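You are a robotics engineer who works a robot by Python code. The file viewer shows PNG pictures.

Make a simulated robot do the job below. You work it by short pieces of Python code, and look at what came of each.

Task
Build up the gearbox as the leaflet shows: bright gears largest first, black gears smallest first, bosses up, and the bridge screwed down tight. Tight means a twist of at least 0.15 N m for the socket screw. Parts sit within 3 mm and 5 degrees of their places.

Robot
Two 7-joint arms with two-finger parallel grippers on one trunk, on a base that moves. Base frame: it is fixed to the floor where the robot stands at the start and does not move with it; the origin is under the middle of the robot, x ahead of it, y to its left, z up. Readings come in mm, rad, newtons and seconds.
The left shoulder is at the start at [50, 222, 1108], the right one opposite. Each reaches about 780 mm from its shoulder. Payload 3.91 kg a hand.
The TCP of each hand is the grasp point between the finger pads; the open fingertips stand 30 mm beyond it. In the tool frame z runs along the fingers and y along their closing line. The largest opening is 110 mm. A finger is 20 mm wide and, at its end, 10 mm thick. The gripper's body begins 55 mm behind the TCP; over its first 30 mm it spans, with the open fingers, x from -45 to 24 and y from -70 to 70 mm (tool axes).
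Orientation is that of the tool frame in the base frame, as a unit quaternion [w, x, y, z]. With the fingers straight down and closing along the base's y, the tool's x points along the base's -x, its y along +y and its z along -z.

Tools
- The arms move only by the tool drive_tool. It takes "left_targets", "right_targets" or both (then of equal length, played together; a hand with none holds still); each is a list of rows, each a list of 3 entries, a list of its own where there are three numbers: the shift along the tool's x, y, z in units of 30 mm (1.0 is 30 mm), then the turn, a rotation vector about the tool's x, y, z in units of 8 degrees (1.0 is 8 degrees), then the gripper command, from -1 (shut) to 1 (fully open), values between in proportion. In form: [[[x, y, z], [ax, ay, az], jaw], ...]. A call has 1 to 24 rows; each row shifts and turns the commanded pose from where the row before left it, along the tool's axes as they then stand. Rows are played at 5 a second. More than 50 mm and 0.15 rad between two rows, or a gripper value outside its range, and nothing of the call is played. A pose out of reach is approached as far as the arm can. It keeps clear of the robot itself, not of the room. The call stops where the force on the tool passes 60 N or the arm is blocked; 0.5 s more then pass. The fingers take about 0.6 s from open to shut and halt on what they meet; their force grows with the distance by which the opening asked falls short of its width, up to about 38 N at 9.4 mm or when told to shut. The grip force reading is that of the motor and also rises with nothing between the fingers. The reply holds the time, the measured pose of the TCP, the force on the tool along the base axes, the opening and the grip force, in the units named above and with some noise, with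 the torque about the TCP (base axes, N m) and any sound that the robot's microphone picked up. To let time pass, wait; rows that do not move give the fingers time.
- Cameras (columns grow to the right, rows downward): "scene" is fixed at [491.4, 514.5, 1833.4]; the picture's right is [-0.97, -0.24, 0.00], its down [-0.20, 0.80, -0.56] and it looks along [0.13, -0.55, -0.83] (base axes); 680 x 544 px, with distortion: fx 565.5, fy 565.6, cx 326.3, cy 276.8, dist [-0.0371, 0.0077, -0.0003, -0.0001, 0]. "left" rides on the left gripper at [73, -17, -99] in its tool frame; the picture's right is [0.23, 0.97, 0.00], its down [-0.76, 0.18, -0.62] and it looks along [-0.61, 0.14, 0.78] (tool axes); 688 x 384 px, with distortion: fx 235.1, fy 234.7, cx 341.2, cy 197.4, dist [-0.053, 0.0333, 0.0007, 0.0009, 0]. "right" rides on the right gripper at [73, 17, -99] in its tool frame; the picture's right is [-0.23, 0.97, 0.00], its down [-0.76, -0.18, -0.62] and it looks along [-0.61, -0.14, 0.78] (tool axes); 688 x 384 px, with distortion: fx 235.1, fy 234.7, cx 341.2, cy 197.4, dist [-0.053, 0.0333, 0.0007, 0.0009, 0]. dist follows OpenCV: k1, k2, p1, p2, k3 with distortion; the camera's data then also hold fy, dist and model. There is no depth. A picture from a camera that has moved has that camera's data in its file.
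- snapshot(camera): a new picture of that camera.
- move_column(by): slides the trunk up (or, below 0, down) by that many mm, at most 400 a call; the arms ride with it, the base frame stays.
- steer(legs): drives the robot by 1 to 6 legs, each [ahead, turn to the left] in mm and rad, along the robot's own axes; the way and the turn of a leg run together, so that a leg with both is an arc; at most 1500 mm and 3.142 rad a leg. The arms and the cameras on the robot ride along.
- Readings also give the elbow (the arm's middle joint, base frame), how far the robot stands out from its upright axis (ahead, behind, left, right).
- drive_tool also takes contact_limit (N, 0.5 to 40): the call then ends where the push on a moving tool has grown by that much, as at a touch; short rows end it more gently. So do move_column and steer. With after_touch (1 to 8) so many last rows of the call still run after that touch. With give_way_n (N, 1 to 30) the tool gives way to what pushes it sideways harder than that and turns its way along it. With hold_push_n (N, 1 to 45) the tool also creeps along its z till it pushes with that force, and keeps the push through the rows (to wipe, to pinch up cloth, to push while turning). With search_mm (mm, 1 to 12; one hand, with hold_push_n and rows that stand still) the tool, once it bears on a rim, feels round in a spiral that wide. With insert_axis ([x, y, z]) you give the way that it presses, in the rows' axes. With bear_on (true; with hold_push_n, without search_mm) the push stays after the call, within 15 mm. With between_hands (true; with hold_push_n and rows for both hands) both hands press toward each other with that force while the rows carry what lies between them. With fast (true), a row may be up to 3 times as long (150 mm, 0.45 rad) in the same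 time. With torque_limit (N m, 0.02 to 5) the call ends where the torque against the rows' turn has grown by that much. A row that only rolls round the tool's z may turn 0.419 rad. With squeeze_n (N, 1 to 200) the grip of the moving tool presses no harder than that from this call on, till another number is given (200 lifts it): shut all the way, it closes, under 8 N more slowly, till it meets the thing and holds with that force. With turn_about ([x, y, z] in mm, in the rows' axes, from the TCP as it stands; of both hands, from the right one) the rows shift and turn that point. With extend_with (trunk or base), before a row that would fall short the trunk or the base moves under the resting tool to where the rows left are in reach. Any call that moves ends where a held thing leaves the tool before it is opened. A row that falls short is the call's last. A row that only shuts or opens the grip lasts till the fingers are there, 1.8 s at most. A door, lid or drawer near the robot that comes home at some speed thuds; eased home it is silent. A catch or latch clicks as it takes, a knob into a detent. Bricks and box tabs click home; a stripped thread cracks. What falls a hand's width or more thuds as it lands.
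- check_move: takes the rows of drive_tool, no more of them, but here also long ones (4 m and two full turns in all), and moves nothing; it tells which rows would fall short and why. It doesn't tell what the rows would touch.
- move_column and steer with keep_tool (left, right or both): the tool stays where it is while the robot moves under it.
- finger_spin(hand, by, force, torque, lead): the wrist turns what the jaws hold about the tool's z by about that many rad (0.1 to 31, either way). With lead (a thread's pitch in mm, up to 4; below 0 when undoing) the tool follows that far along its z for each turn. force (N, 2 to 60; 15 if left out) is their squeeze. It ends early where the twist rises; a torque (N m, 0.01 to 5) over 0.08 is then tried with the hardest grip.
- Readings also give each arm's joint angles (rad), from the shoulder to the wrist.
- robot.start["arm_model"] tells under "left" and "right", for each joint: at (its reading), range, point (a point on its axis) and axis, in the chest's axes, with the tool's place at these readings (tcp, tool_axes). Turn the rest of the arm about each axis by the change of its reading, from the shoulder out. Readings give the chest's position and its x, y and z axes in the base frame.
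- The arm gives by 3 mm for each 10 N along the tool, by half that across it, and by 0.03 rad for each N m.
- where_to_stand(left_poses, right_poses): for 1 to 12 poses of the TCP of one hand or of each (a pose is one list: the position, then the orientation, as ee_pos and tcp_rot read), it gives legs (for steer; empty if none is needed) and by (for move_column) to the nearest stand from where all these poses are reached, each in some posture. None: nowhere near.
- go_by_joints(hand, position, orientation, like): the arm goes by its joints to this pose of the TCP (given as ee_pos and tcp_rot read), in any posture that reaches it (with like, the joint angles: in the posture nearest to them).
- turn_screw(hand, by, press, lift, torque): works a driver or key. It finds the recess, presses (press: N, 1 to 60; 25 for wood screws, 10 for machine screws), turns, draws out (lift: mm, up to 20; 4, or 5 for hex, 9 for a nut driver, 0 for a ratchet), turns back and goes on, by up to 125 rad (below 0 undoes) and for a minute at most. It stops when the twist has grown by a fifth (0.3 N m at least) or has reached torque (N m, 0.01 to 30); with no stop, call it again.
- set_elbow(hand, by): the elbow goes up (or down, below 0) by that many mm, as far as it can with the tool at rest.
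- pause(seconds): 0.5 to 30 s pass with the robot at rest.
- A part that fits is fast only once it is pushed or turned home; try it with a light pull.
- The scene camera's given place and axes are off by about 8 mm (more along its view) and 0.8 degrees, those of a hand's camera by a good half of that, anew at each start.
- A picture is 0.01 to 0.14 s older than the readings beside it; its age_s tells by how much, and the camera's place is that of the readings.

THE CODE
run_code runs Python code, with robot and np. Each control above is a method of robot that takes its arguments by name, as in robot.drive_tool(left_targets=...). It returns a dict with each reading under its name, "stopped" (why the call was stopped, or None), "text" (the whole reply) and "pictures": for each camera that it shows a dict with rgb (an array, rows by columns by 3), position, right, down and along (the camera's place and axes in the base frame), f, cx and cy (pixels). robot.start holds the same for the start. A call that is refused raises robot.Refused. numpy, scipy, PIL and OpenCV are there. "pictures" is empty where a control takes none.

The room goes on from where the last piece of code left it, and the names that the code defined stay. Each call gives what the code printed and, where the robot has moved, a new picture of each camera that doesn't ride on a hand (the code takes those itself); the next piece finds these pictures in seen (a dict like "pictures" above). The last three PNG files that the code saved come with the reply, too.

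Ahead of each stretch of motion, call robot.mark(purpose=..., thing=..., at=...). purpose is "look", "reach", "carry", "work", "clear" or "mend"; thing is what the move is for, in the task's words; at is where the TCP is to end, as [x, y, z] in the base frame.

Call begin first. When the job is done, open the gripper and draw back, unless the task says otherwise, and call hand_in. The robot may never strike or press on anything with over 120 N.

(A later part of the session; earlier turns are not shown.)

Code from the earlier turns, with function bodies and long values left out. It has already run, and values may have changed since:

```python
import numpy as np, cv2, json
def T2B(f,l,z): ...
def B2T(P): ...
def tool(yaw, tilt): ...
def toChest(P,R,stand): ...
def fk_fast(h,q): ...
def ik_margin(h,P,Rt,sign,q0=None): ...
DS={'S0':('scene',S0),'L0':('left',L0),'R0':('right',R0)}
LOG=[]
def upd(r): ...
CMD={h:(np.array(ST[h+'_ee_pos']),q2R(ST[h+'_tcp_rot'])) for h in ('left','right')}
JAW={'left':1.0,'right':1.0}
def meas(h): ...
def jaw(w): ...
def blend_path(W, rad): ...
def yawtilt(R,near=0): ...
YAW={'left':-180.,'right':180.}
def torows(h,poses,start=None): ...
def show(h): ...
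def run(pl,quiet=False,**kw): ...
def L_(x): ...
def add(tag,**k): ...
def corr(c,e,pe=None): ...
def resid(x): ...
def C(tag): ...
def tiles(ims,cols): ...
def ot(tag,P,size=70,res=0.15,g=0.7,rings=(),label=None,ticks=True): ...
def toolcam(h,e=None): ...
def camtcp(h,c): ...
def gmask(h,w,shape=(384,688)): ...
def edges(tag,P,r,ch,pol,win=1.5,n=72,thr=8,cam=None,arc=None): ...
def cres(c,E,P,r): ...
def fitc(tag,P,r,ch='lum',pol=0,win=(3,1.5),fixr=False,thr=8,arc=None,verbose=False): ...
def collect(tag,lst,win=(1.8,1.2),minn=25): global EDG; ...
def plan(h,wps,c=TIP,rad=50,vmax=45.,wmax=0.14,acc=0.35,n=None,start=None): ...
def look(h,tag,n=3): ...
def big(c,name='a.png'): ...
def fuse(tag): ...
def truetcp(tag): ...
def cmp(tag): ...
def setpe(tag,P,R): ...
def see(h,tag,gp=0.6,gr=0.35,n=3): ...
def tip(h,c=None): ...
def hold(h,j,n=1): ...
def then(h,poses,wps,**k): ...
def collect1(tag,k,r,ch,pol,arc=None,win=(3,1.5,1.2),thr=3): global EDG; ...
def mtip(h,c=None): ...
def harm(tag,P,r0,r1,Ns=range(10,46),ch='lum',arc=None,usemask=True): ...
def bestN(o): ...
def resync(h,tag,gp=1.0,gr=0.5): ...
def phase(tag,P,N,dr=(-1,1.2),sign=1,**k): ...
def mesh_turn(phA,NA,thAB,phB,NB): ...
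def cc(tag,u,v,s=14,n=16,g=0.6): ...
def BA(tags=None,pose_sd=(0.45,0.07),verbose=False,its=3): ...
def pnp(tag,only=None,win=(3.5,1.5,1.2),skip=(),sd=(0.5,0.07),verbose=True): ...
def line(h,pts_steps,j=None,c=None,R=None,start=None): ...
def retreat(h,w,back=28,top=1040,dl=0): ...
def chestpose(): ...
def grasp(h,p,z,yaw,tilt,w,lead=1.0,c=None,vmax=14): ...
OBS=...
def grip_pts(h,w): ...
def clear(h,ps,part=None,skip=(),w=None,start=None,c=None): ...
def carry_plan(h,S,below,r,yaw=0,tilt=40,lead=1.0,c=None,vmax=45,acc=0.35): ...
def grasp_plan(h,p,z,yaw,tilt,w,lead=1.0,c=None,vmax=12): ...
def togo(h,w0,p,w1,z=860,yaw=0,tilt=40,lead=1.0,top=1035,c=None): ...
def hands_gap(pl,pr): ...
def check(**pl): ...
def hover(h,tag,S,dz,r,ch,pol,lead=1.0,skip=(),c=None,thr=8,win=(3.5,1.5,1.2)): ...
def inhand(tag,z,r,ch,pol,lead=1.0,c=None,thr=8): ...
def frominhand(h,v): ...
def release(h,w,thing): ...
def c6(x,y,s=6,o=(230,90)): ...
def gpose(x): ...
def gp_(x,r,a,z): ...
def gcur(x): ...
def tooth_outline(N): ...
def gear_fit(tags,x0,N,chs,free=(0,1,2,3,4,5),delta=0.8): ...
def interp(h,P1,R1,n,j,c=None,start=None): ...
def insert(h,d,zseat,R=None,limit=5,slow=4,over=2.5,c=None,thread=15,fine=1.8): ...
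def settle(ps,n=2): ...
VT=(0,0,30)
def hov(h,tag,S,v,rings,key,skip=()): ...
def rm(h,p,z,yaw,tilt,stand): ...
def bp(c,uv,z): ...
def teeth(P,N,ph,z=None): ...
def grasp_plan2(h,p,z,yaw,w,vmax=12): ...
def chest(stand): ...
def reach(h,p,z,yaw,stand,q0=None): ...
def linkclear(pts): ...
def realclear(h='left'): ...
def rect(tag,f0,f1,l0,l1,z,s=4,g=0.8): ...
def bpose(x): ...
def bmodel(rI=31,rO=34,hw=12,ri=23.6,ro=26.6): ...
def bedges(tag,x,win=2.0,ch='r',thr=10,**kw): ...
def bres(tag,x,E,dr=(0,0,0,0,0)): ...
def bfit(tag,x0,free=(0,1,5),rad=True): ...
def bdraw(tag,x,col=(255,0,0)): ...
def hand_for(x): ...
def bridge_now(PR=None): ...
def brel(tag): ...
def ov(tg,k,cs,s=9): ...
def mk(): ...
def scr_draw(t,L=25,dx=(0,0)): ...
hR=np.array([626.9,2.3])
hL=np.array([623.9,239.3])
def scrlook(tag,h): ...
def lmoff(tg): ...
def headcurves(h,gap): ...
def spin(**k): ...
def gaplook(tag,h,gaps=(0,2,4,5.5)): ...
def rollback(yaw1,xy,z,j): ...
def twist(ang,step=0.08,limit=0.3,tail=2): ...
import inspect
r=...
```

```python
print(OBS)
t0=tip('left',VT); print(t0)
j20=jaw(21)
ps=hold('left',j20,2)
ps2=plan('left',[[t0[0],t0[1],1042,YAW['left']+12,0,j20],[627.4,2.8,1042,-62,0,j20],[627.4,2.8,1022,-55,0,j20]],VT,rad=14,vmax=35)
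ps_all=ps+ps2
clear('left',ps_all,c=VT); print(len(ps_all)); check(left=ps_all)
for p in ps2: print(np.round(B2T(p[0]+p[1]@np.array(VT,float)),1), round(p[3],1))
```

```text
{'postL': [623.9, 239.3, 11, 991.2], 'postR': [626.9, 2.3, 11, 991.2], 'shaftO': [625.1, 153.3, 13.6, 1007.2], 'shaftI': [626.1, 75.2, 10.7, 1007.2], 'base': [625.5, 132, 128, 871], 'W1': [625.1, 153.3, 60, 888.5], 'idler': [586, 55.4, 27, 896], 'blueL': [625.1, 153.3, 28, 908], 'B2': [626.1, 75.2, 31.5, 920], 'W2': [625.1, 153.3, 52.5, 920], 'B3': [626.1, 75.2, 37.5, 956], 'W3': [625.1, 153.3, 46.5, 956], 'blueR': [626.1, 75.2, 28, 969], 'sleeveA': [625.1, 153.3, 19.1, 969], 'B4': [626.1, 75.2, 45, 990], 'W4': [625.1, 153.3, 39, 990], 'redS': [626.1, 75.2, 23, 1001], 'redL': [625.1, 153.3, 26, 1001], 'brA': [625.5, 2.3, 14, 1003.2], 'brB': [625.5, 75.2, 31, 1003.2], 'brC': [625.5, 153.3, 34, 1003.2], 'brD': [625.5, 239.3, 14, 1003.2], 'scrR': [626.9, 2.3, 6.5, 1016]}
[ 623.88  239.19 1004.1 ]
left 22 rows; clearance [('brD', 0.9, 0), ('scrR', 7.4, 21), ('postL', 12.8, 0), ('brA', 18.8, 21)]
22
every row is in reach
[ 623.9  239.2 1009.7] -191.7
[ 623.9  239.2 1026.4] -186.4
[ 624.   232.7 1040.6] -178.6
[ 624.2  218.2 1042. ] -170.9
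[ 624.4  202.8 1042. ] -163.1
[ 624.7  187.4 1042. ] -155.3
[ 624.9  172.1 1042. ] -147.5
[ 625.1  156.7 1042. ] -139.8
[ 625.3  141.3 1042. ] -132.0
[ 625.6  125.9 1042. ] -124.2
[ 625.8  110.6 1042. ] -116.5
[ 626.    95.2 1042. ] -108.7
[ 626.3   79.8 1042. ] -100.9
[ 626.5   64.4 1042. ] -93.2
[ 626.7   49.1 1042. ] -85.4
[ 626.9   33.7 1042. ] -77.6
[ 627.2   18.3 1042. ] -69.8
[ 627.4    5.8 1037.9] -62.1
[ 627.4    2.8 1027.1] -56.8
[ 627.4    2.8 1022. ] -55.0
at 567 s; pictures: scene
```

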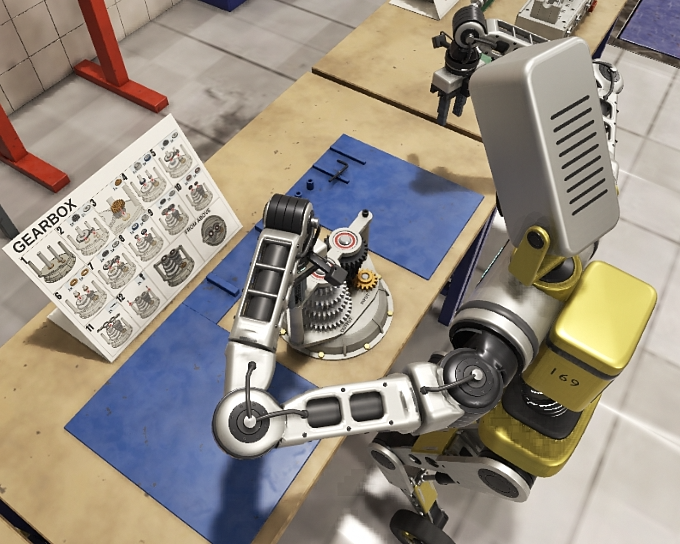

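```python
robot.mark(purpose='reach',thing='right bridge screw',at=[float(v) for v in T2B(627.4,2.8,1039.0)])
ps=hold('left',j20,2)
ps2=plan('left',[[t0[0],t0[1],1034,YAW['left']+10,0,j20],[627.3,2.6,1034,-66,0,j20],[627.3,2.6,1019,-60,0,j20]],VT,rad=12,vmax=35)
ps_all=ps+ps2
clear('left',ps_all,c=VT); print(len(ps_all))
r=run({'left':ps_all})
scrlook('L93',hR)
print(mtip('left',VT))
```

```text
left 21 rows; clearance [('brD', 0.9, 0), ('scrR', 7.6, 19), ('postL', 12.8, 0), ('brA', 15.8, 20)]
21
left t 571.4 tcpT [ 629.14    2.64 1049.4 ] yt [-59.77  -0.06] err [1.84 0.04 0.4 ] [ 0.18 -0.19  0.23] F [ 0.57 -0.11 -0.4 ] w 20.9 g 0.1 q [ 2.05  0.13 -1.69  1.57 -1.09  1.53  0.4 ]
L93 cam-cmd [ 2.34  0.05 -0.15] [ 0.31 -0.05  0.17] read-cmd [1.84 0.04 0.4 ]
tip [ 628.99    2.68 1019.1 ]
[ 629.24    2.73 1019.4 ]
at 571 s; pictures: scene, a.png
```

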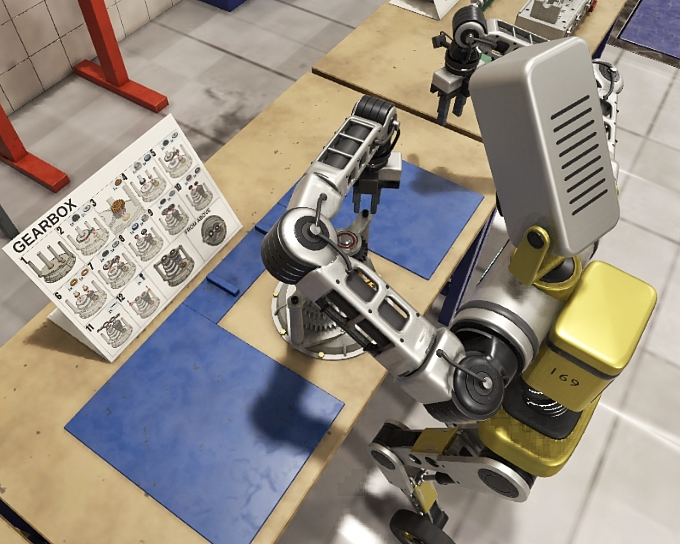

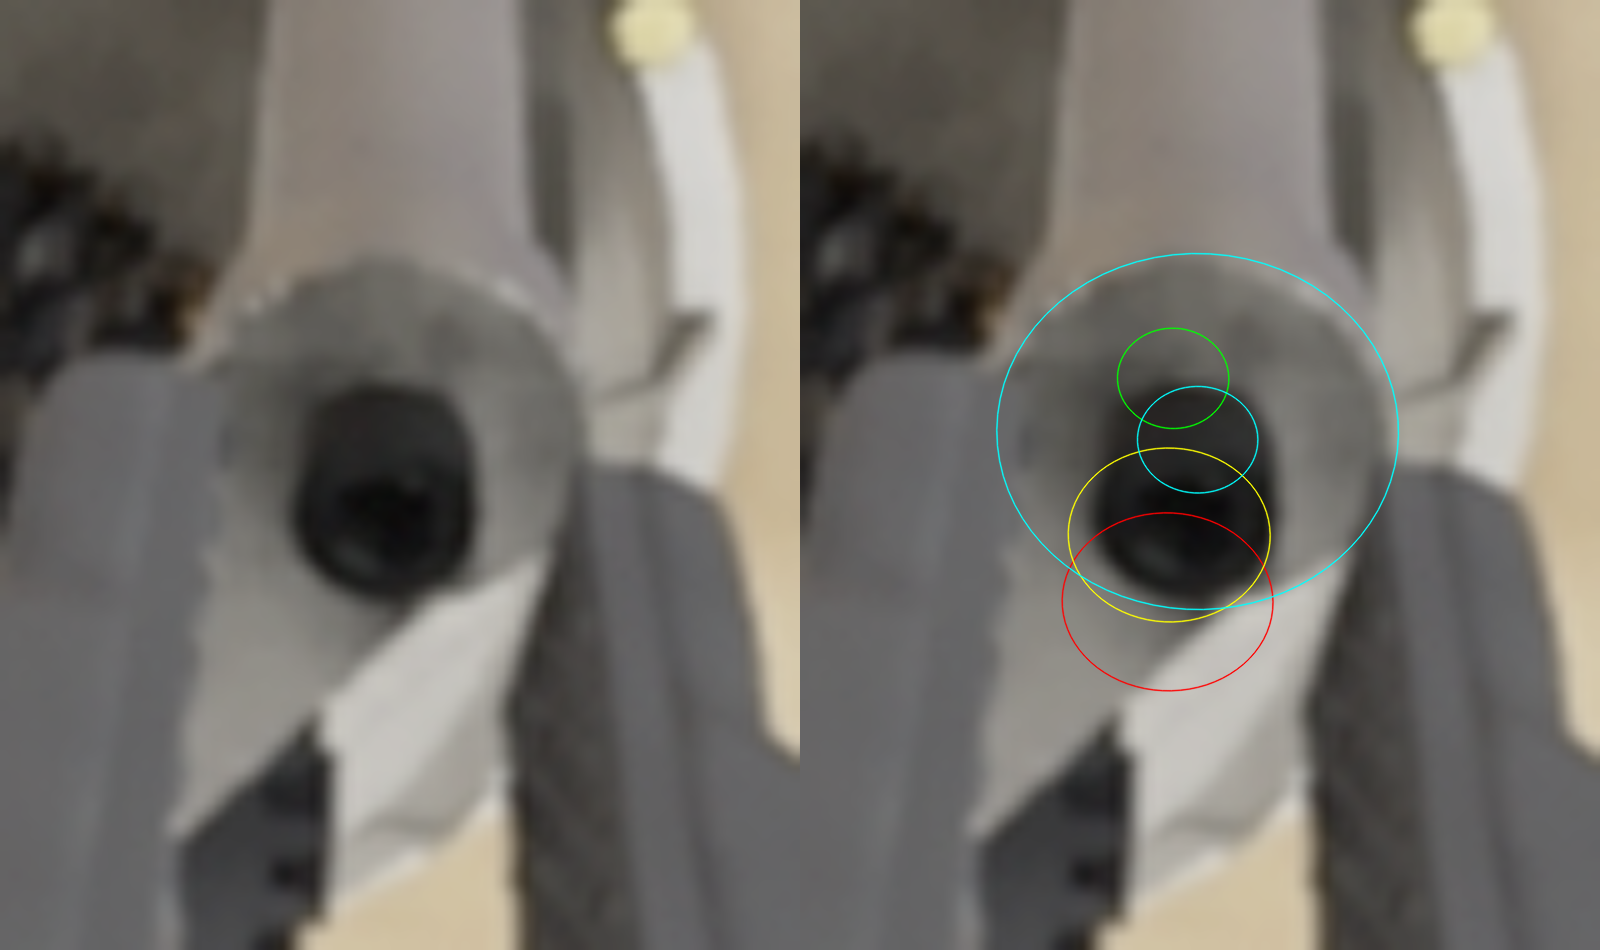

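```python
ps=line('left',[([627.6,2.7,1011],6),([627.6,2.7,1009.0],2)],c=VT,R=tool(YAW['left'],0))
r=run({'left':ps})
gaplook('L94',hR,(0,2,4,5.5)); print(tip('left',VT),mtip('left',VT))
```

```text
left t 572.3 tcpT [ 626.59    3.2  1037.7 ] yt [-59.86  -0.23] err [-1.01  0.5  -1.3 ] [0.25 0.03 0.14] F [ 0.03 -0.95 -0.6 ] w 20.9 g 0.2 q [ 2.04  0.13 -1.7   1.59 -1.11  1.51  0.41]
L94 cam-cmd [-0.5   0.9  -0.32] [ 0.24 -0.05  0.02] read-cmd [-1.01  0.5  -1.3 ]
L94 seal offsets [] tip [ 627.      3.31 1008.35]
hole [626.9   2.3]
[ 627.      3.31 1008.35] [ 626.58    3.33 1007.7 ]
at 572 s; pictures: scene, a.png
```

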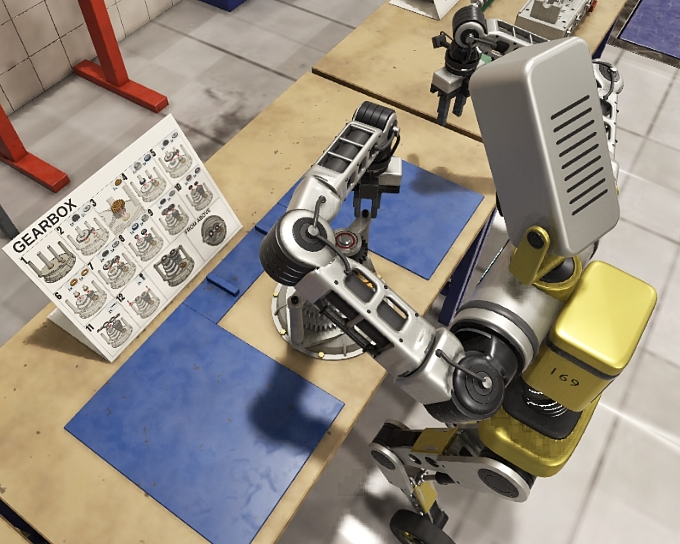

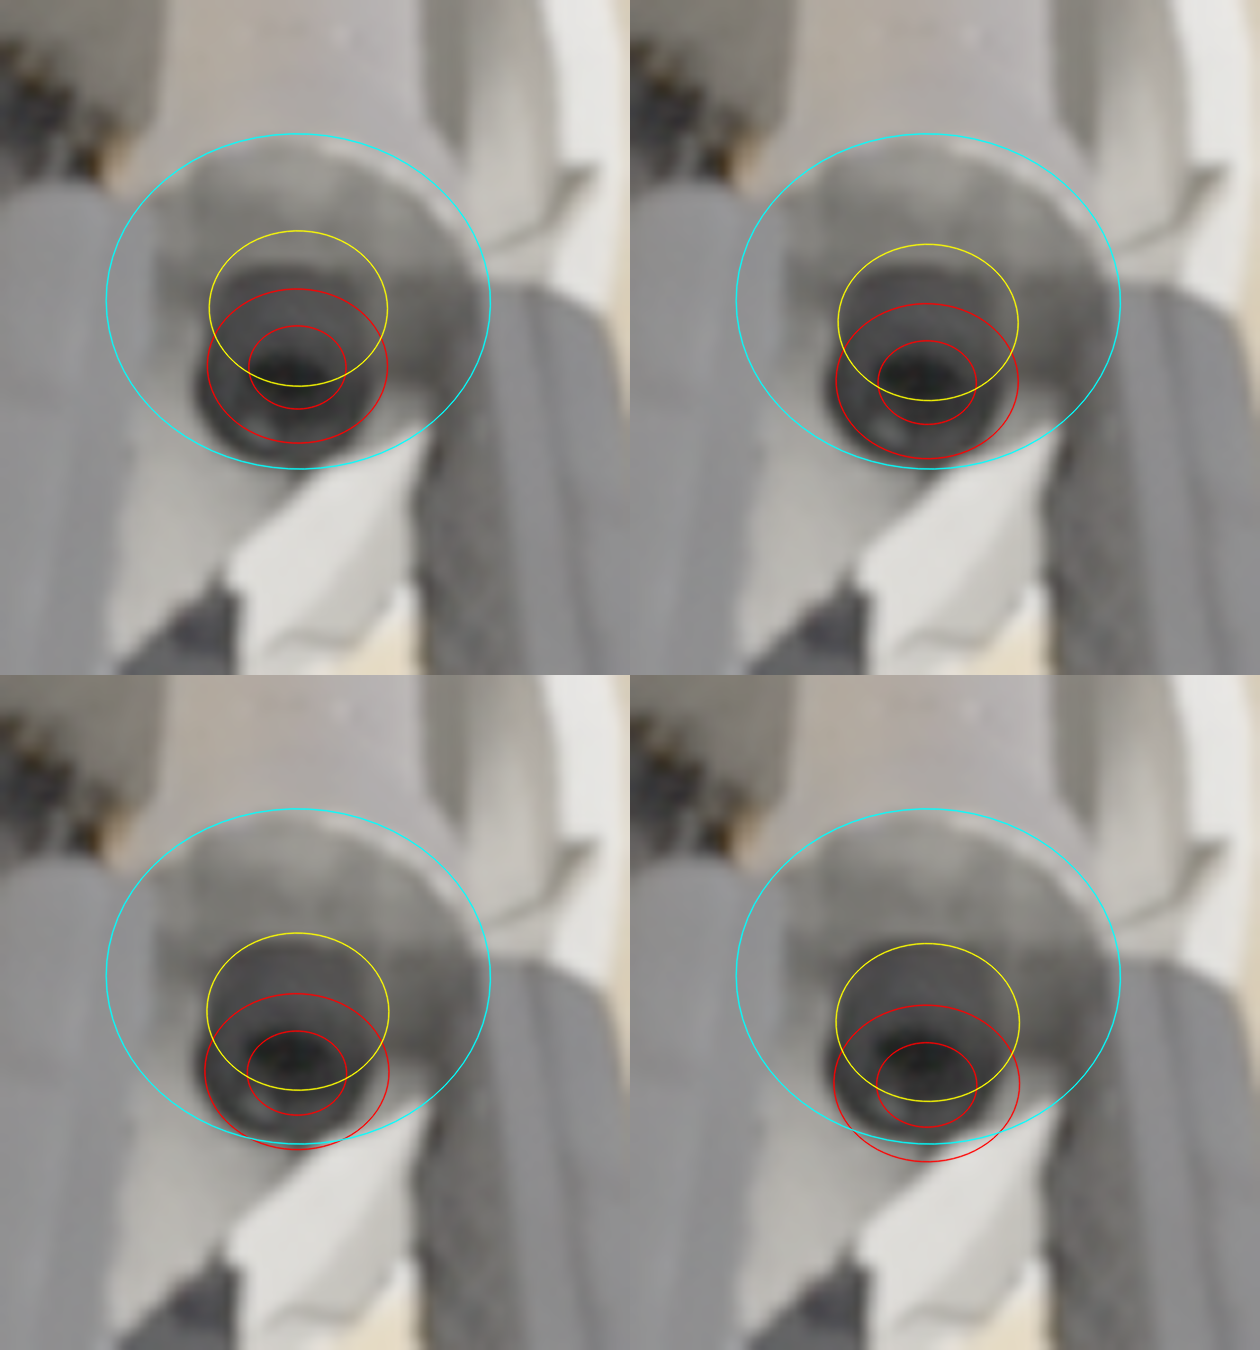

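```python
robot.mark(purpose='work',thing='right bridge screw',at=[float(v) for v in T2B(627.6,2.7,1034.2)])
r=spin(by=18.5,force=15,lead=1.25,torque=0.25)
gaplook('L95',hR,(0,1,2,3)); print(tip('left',VT),mtip('left',VT), yawtilt(meas('left')[1],YAW['left']))
```

```text
time_s: 625.5
left_ee_pos: [591.2, -212.9, 1034.3]
left_tcp_rot: [0.0, 0.508, 0.861, -0.006]
left_contact_force: [-1.0, -0.3, 0.1]
left_mean force: [-0.11, -0.22, -0.06]
left_torque: [-0.04, -0.01, -0.02]
left_gripper_width: 20.1
left_grip_force: 0.2
left_joint angles: [1.672, 0.115, -1.299, 1.602, -1.454, 1.838, -2.304]
left_elbow: [662.5, 57.9, 1139.7]
fingers rolled: 18.5
strokes: 7
[ 628.3     1.79 1004.3 ] -221.0840035527527
L95 cam-cmd [ 0.3  -0.38 -0.04] [ 0.01  0.01 -0.07] read-cmd [0. 0. 0.]
L95 seal offsets [[1.69, 0.11], [1.42, -0.09]] tip [ 628.42    1.64 1004.29]
hole [628.46   2.31]
[ 628.42    1.64 1004.29] [ 628.3     1.79 1004.3 ] (np.float64(-221.0840035527527), np.float64(-0.34951694040719244))
at 626 s; pictures: scene, a.png
```

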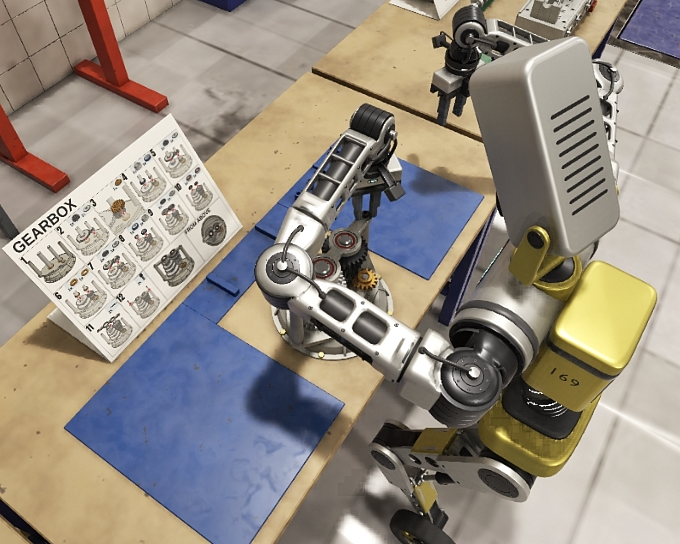

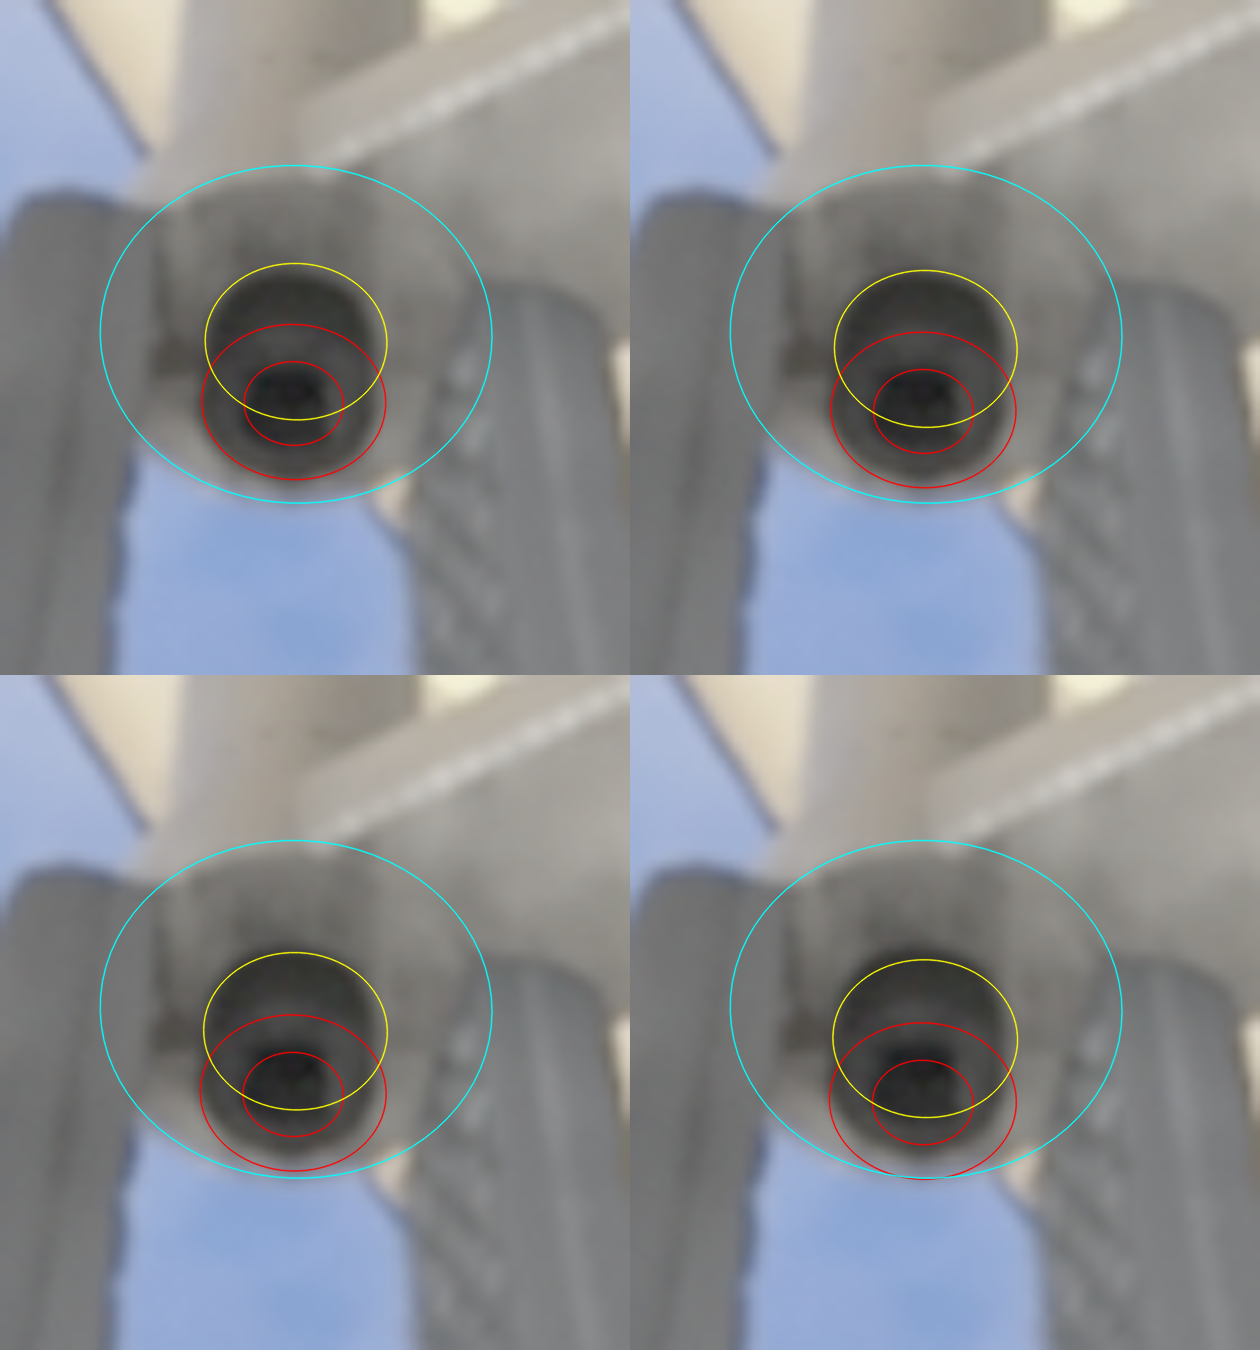

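```python
j20=jaw(20.2)
ps=rollback(-25,(628.2,2.2),1004.5,j20)
r=run({'left':ps})
print(mtip('left',VT))
r=run({'left':hold('left',-1.,1)})
print(r['left_torque'],r['left_contact_force'],mtip('left',VT))
r=twist(3.6,step=0.2,limit=0.2,tail=0)
print(r['text'][:420]); print(YAW, mtip('left',VT))
```

```text
left t 628.0 tcpT [ 626.81    3.49 1033.7 ] yt [-24.92   0.26] err [-1.39  1.29 -0.8 ] [-0.12 -0.22  0.08] F [-0.18 -0.38  0.1 ] w 20.1 g 0.1 q [ 2.02  0.14 -1.69  1.6  -1.13  1.51  1.03]
[ 626.92    3.43 1003.7 ]
left t 628.5 tcpT [ 626.88    3.3  1034.  ] yt [-24.82   0.3 ] err [-1.32  1.1  -0.5 ] [-0.24 -0.22  0.18] F [0.4  0.36 1.2 ] w 11.6 g 37.6 q [ 2.02  0.14 -1.69  1.6  -1.13  1.51  1.03]
[0.04, -0.01, 0.03] [0.5, 0.2, 1.2] [ 626.99    3.18 1004.  ]
left t 635.7 tcpT [ 627.22    3.53 1034.  ] yt [-231.2   -0.2] err [-0.98  1.33 -0.5 ] [-0.33  0.09  0.07] F [-0.38 -0.14  0.3 ] w 12.0 g 38.2 q [ 1.74  0.13 -1.38  1.6  -1.39  1.77 -2.49]
turned 206.4 deg; torque [0.02, 0.01, 0.23] None
time_s: 635.7
left_ee_pos: [590.6, -211.2, 1034.0]
left_tcp_rot: [0.0, 0.582, 0.813, -0.003]
left_contact_force: [-0.4, 0.0, 0.3]
left_torque: [0.02, 0.01, 0.23]
left_gripper_width: 12.0
left_grip_force: 38.2
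left_joint angles: [1.742, 0.131, -1.381, 1.604, -1.389, 1.768, -2.489]
left_elbow: [663.0, 60.6, 1160.5]
right_ee_pos: [465.5, -534.7, 1038.6]
right_tcp_rot: [0.002, 0.948, -0.318, -0.002]
right_contact_force: 
{'left': np.float64(-231.26480624709637), 'right': np.float64(-17.08697296204349)} [ 627.17    3.36 1004.  ]
at 636 s; pictures: scene
```

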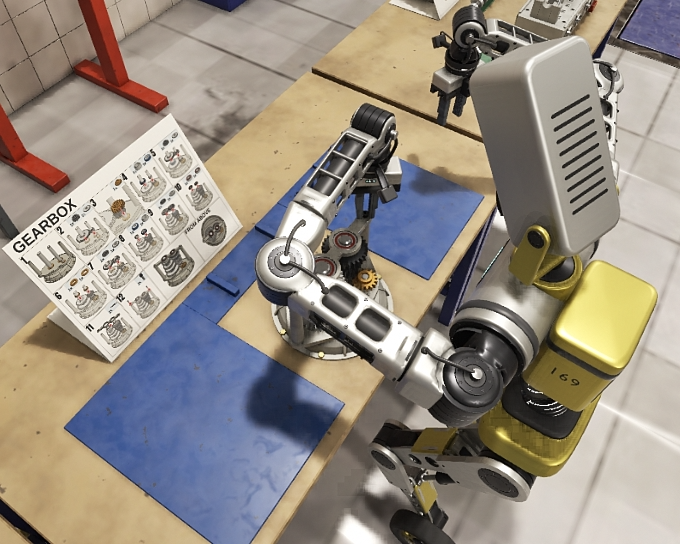

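```python
r=run({'left':hold('left',j20,1)})
t=tip('left',VT)
ps=rollback(-150,(t[0],t[1]),1004.6,j20)[1:]
r=run({'left':ps})
r=run({'left':hold('left',-1.,1)})
print(r['left_torque'],r['left_contact_force'],mtip('left',VT))
r=twist(1.4,step=0.2,limit=0.17,tail=0)
print(r['text'][:300]); print(YAW, mtip('left',VT))
```

```text
left t 636.2 tcpT [ 627.22    3.53 1034.  ] yt [-231.2    -0.27] err [-0.98  1.33 -0.5 ] [-0.44  0.12  0.07] F [-0.91 -0.12  0.1 ] w 19.7 g 0.1 q [ 1.74  0.13 -1.38  1.6  -1.39  1.77 -2.49]
left t 637.5 tcpT [ 626.94    3.12 1033.7 ] yt [-149.67    0.15] err [-1.26  0.92 -0.9 ] [-0.36 -0.04  0.33] F [ 0.21 -0.88  0.3 ] w 19.7 g 0.1 q [ 1.83  0.14 -1.48  1.6  -1.31  1.69 -1.08]
left t 638.0 tcpT [ 627.17    3.09 1033.6 ] yt [-149.9     0.14] err [-1.03  0.89 -1.  ] [-0.36 -0.04  0.1 ] F [ 0.66 -0.93  0.1 ] w 11.4 g 38.0 q [ 1.83  0.14 -1.48  1.6  -1.31  1.69 -1.09]
[-0.03, -0.03, 0.02] [0.3, -1.1, 0.1] [ 627.19    2.9  1003.6 ]
STOPPED: stopped in row 3 (left hand): the torque grew by the amount asked; the commanded pose is now the measured one
left t 638.9 tcpT [ 627.13    3.18 1033.6 ] yt [-157.14    0.12] err [0. 0. 0.] [0. 0. 0.] F [-0.23  0.34  0.4 ] w 11.7 g 37.7 q [ 1.81  0.14 -1.46  1.6  -1.32  1.7  -1.21]
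turned 7.2 deg; torque [0.02, 0.03, 0.01] None
time_s: 638.9
left_ee_pos: [590.4, -211.5, 1033.6]
left_tcp_rot: [-0.001, -0.025, 1.0, -0.002]
left_contact_force: [-0.1, 0.4, 0.4]
left_torque: [0.02, 0.03, 0.01]
left_gripper_width: 11.7
left_grip_force: 37.7
left_joint angles: [1.815, 0.138, -1.461, 1.6, -1.321, 1.698, -1.213]
left_elbow: [658.7,
{'left': np.float64(-157.13557029352648), 'right': np.float64(-17.08697296204349)} [ 627.12    3.05 1003.6 ]
at 639 s; pictures: scene
```

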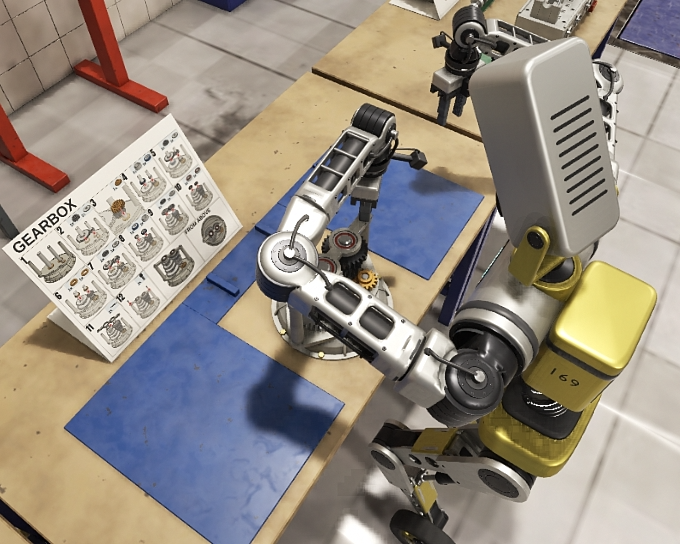

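```python
t=tip('left',VT); print(t)
j30=jaw(30)
best=None
for end in ([530,260,1110,-150],[540,330,1110,-140],[500,200,1110,-160]):
    ps=hold('left',jaw(22),2)+plan('left',[[t[0],t[1],1045,YAW['left'],0,jaw(22)],[end[0],end[1],end[2],end[3],0,jaw(60)]],VT,rad=20,vmax=42)
    clear('left',ps,c=VT); print(end,check(left=ps))
```

```text
[ 627.12    3.05 1003.6 ]
left 12 rows; clearance [('brA', 0.4, 0), ('scrR', 6.6, 3), ('postR', 12.3, 0), ('B4', 13.5, 0)]
every row is in reach
[530, 260, 1110, -150] True
left 14 rows; clearance [('brA', 0.4, 0), ('scrR', 6.7, 3), ('postR', 12.3, 0), ('B4', 13.5, 0)]
every row is in reach
[540, 330, 1110, -140] True
left 11 rows; clearance [('brA', 0.4, 0), ('scrR', 6.8, 3), ('postR', 12.3, 0), ('B4', 13.5, 0)]
every row is in reach
[500, 200, 1110, -160] True
at 639 s; pictures: scene
```

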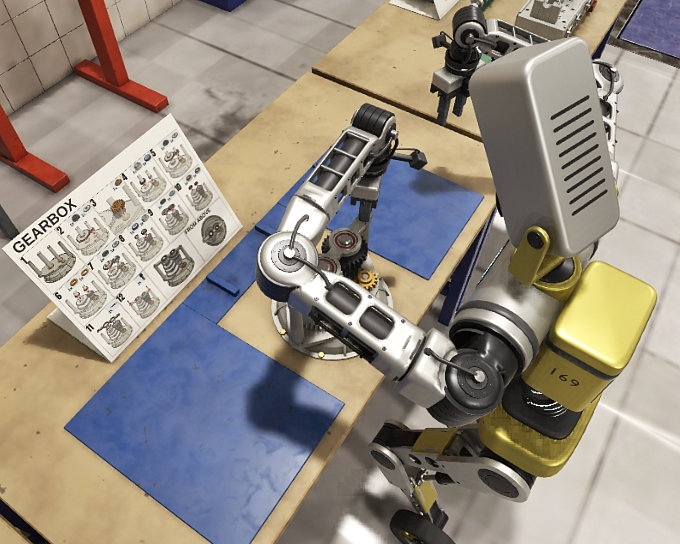

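```python
end=[490,270,1085,-180]
ps=hold('left',jaw(22),2)+plan('left',[[t[0],t[1],1045,YAW['left'],0,jaw(22)],[end[0],end[1],end[2],end[3],0,jaw(60)]],VT,rad=20,vmax=42)
clear('left',ps,c=VT)
if check(left=ps):
    robot.mark(purpose='clear',thing='right bridge screw',at=[float(v) for v in ps[-1][0]])
    r=run({'left':ps})
    look('left','L96',3); fuse('L96'); big(DS['L96'][1],'a.png')
    look('scene','S9',3); big(DS['S9'][1],'b.png')
```

```text
left 13 rows; clearance [('brA', 0.4, 0), ('scrR', 6.9, 3), ('postR', 12.3, 0), ('B4', 13.5, 0)]
every row is in reach
left t 641.9 tcpT [ 489.45  268.6  1114.5 ] yt [-179.58    0.09] err [-0.55 -1.4  -0.5 ] [-0.13  0.09  0.42] F [ 0.16 -0.15  0.4 ] w 59.4 g 0.0 q [ 2.05  1.1  -1.18  2.32 -0.8   1.96 -1.67]
L96 cam-cmd [-0.26 -0.07 -0.38] [-0.15  0.03  0.3 ] read-cmd [-0.55 -1.4  -0.5 ]
at 642 s; pictures: scene, a.png, b.png
```

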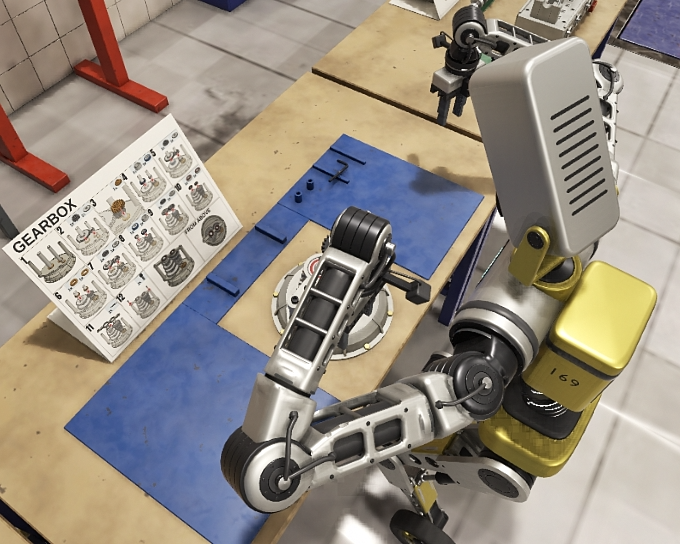

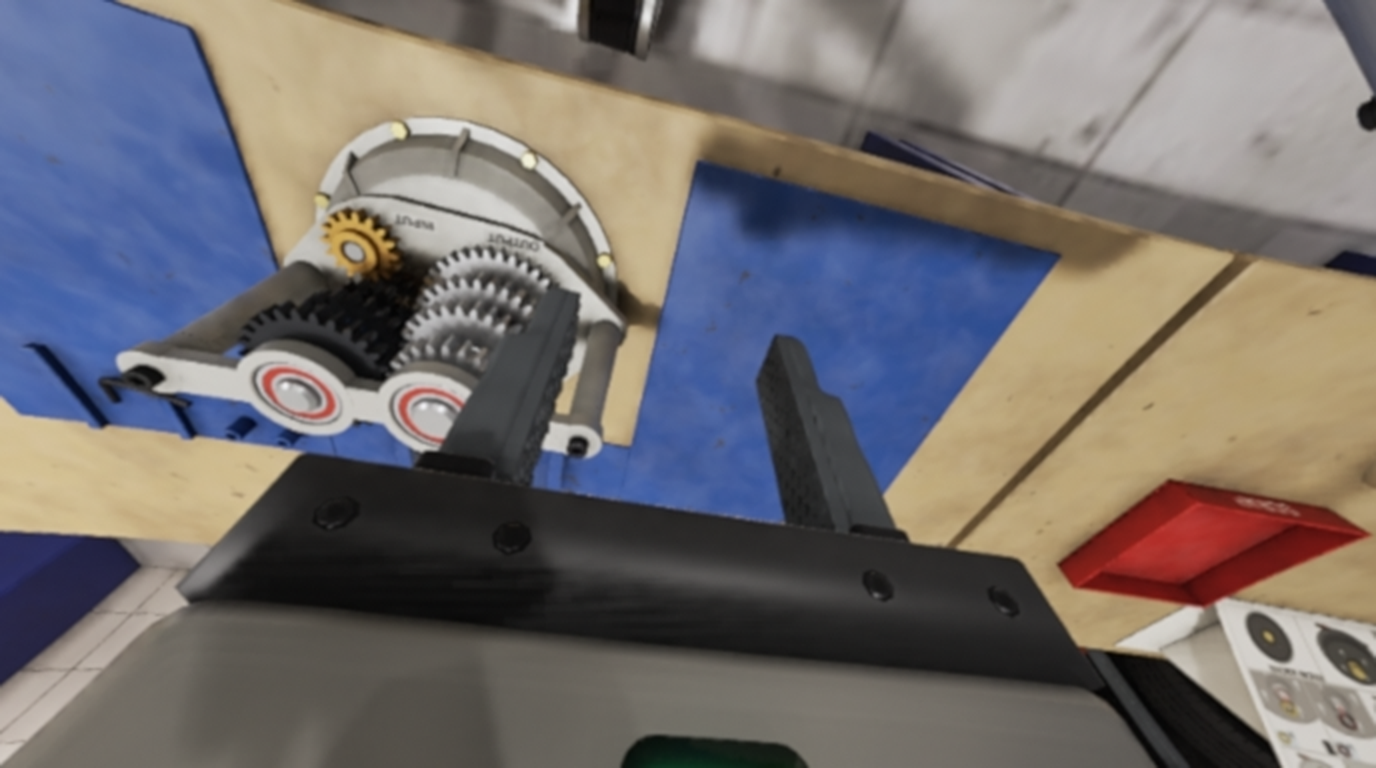

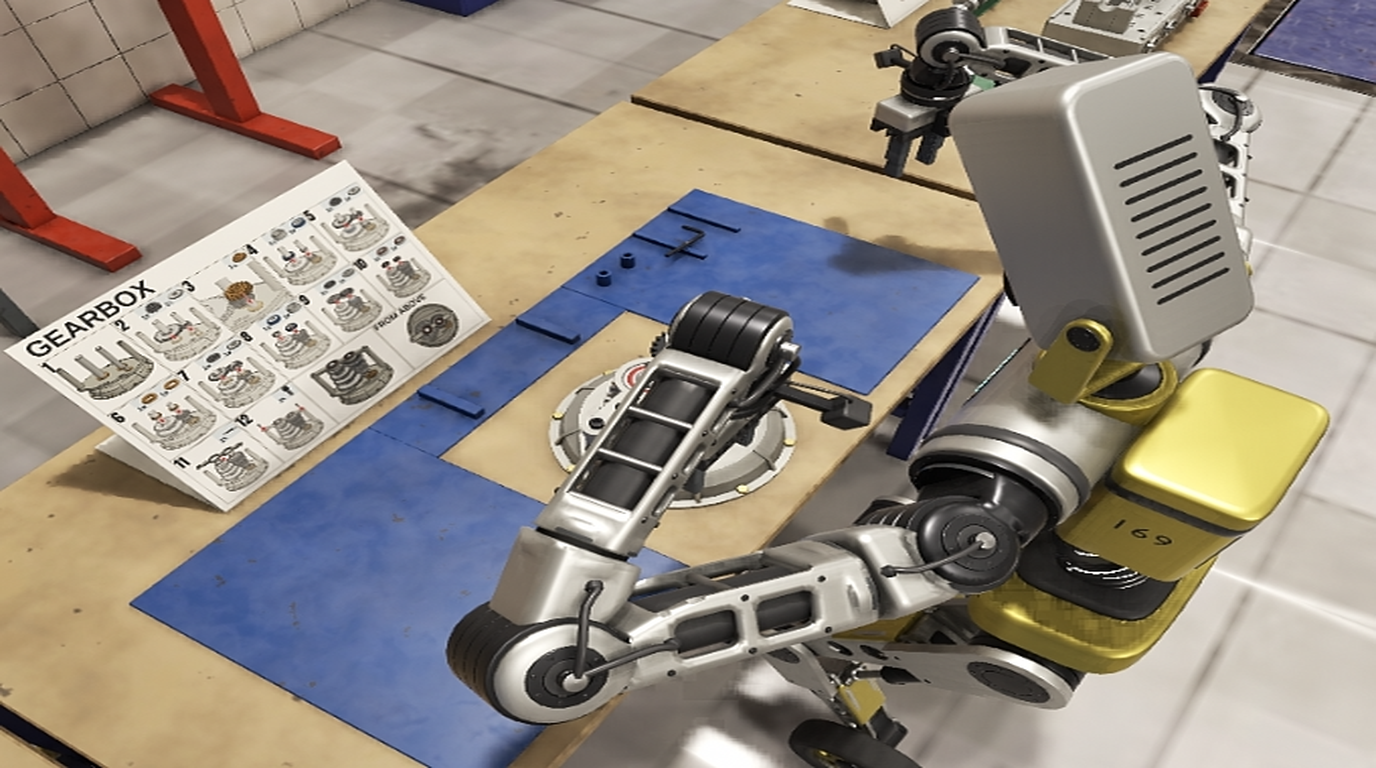

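```python
from PIL import Image
s0=robot.start['pictures']['scene']['rgb']; s9=seen['scene']['rgb']
def cr(im,b,z): return Image.fromarray(np.asarray(im).astype(np.uint8)).crop(b).resize(((b[2]-b[0])*z,(b[3]-b[1])*z),Image.LANCZOS)
A=cr(s0,(270,120,400,230),6); B=cr(s9,(270,120,400,230),6)
W=Image.new('RGB',(A.width*2,A.height)); W.paste(A,(0,0)); W.paste(B,(A.width,0)); W.save('a.png')
im=DS['S9'][1]; im=im['rgb'] if isinstance(im,dict) else im
cr(im,(85,230,235,365),9).save('b.png')
im=DS['L96'][1]; im=im['rgb'] if isinstance(im,dict) else im
cr(im,(40,50,330,245),5).rotate(180).save('c.png')
```

```text
at 642 s; pictures: a.png, b.png, c.png
```

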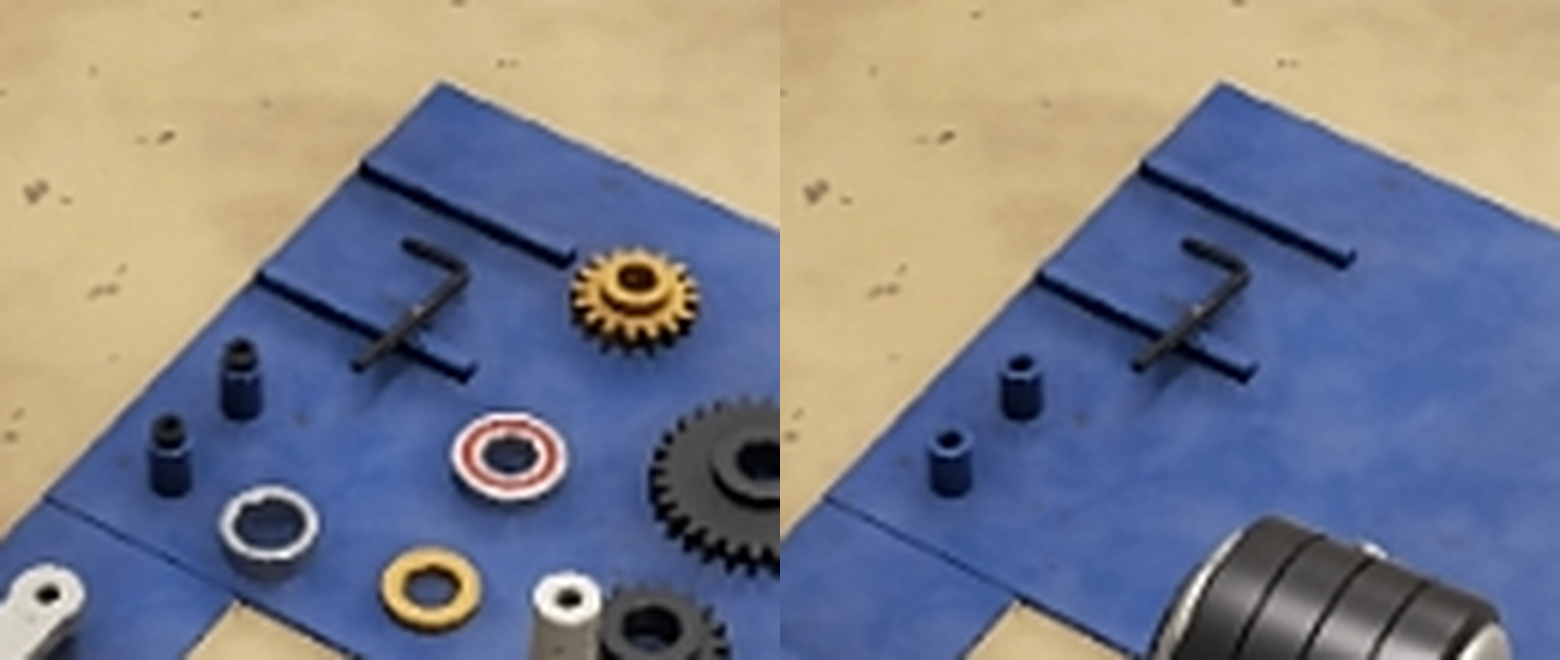

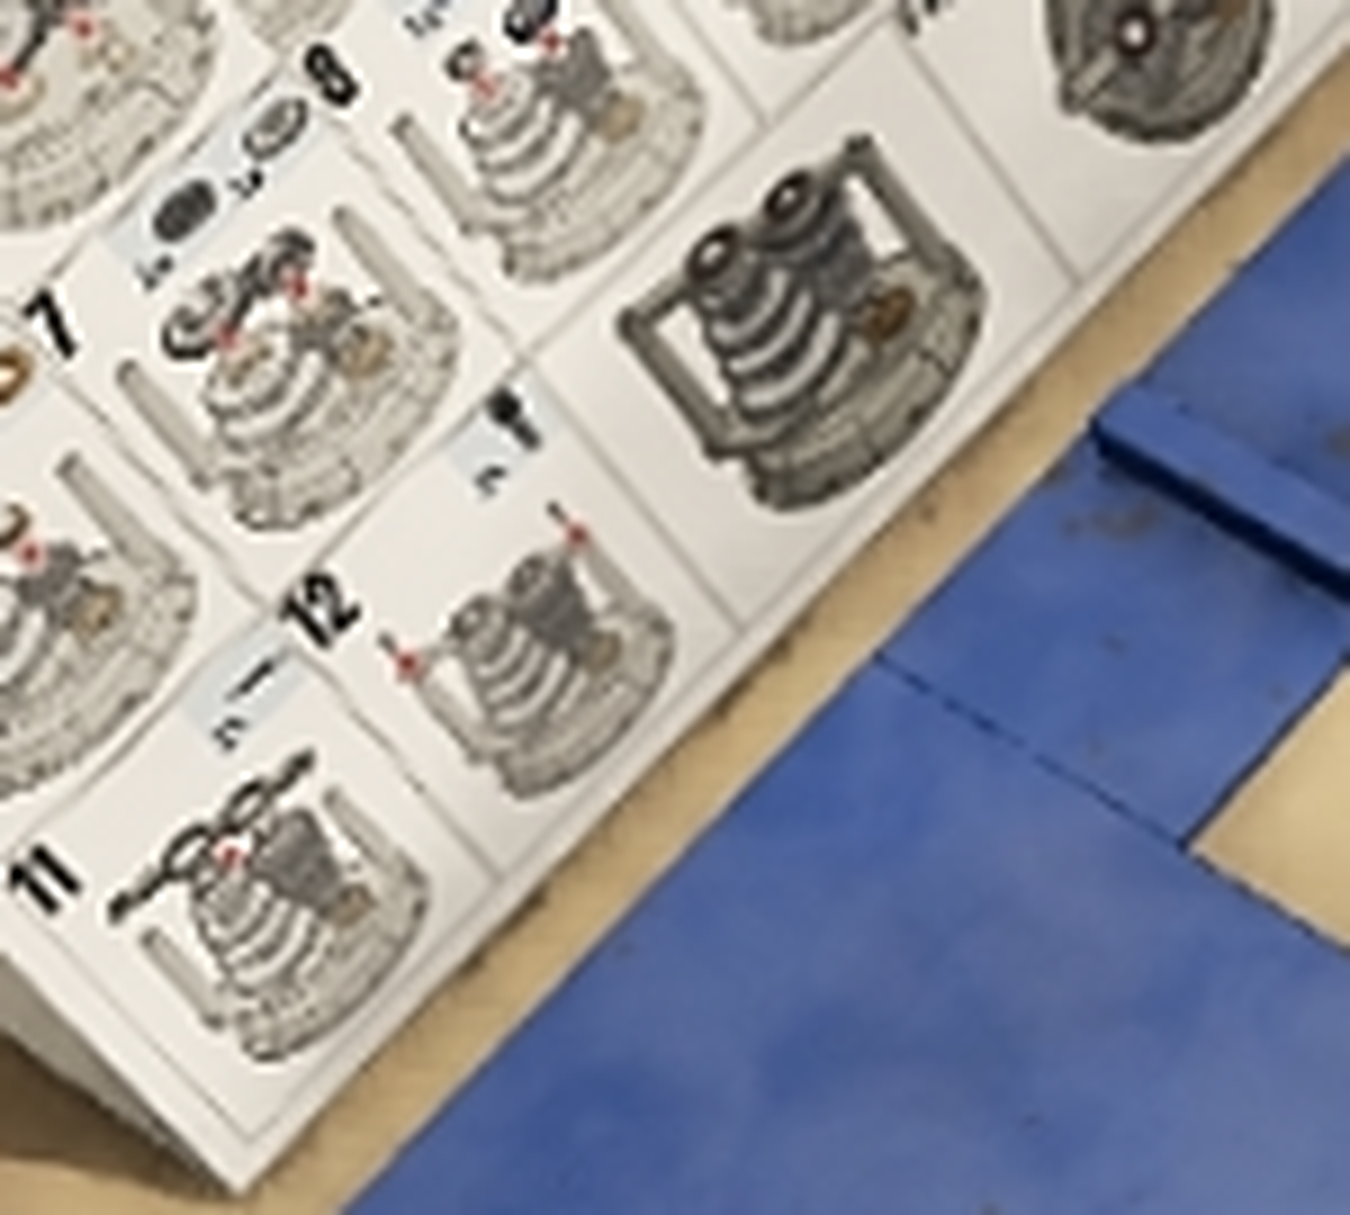

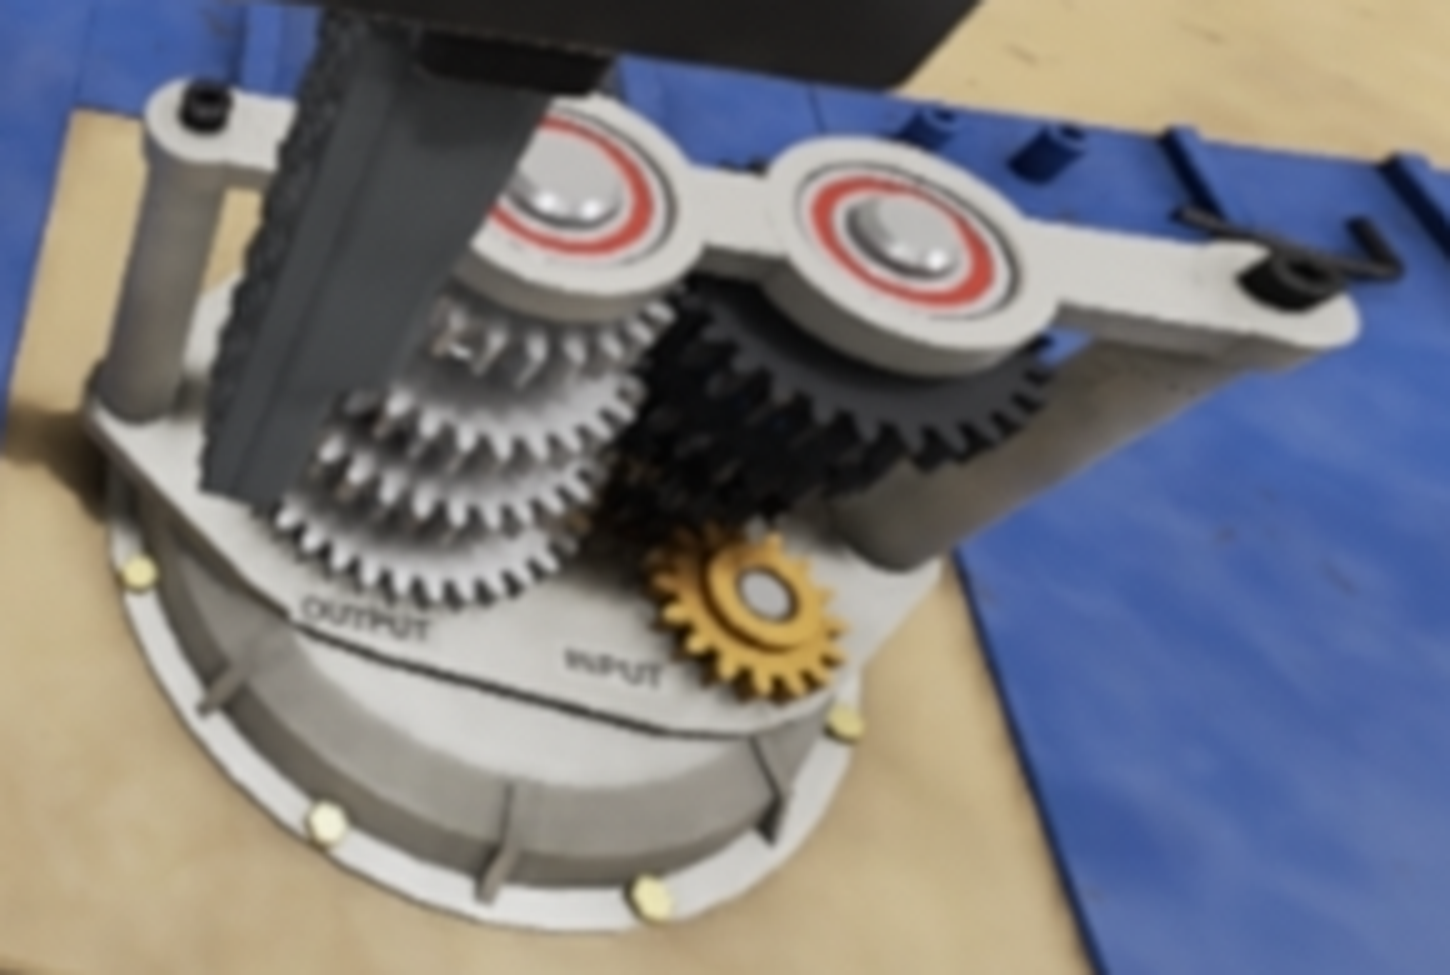

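Request:
hand_in()

```text
Handed in.
```

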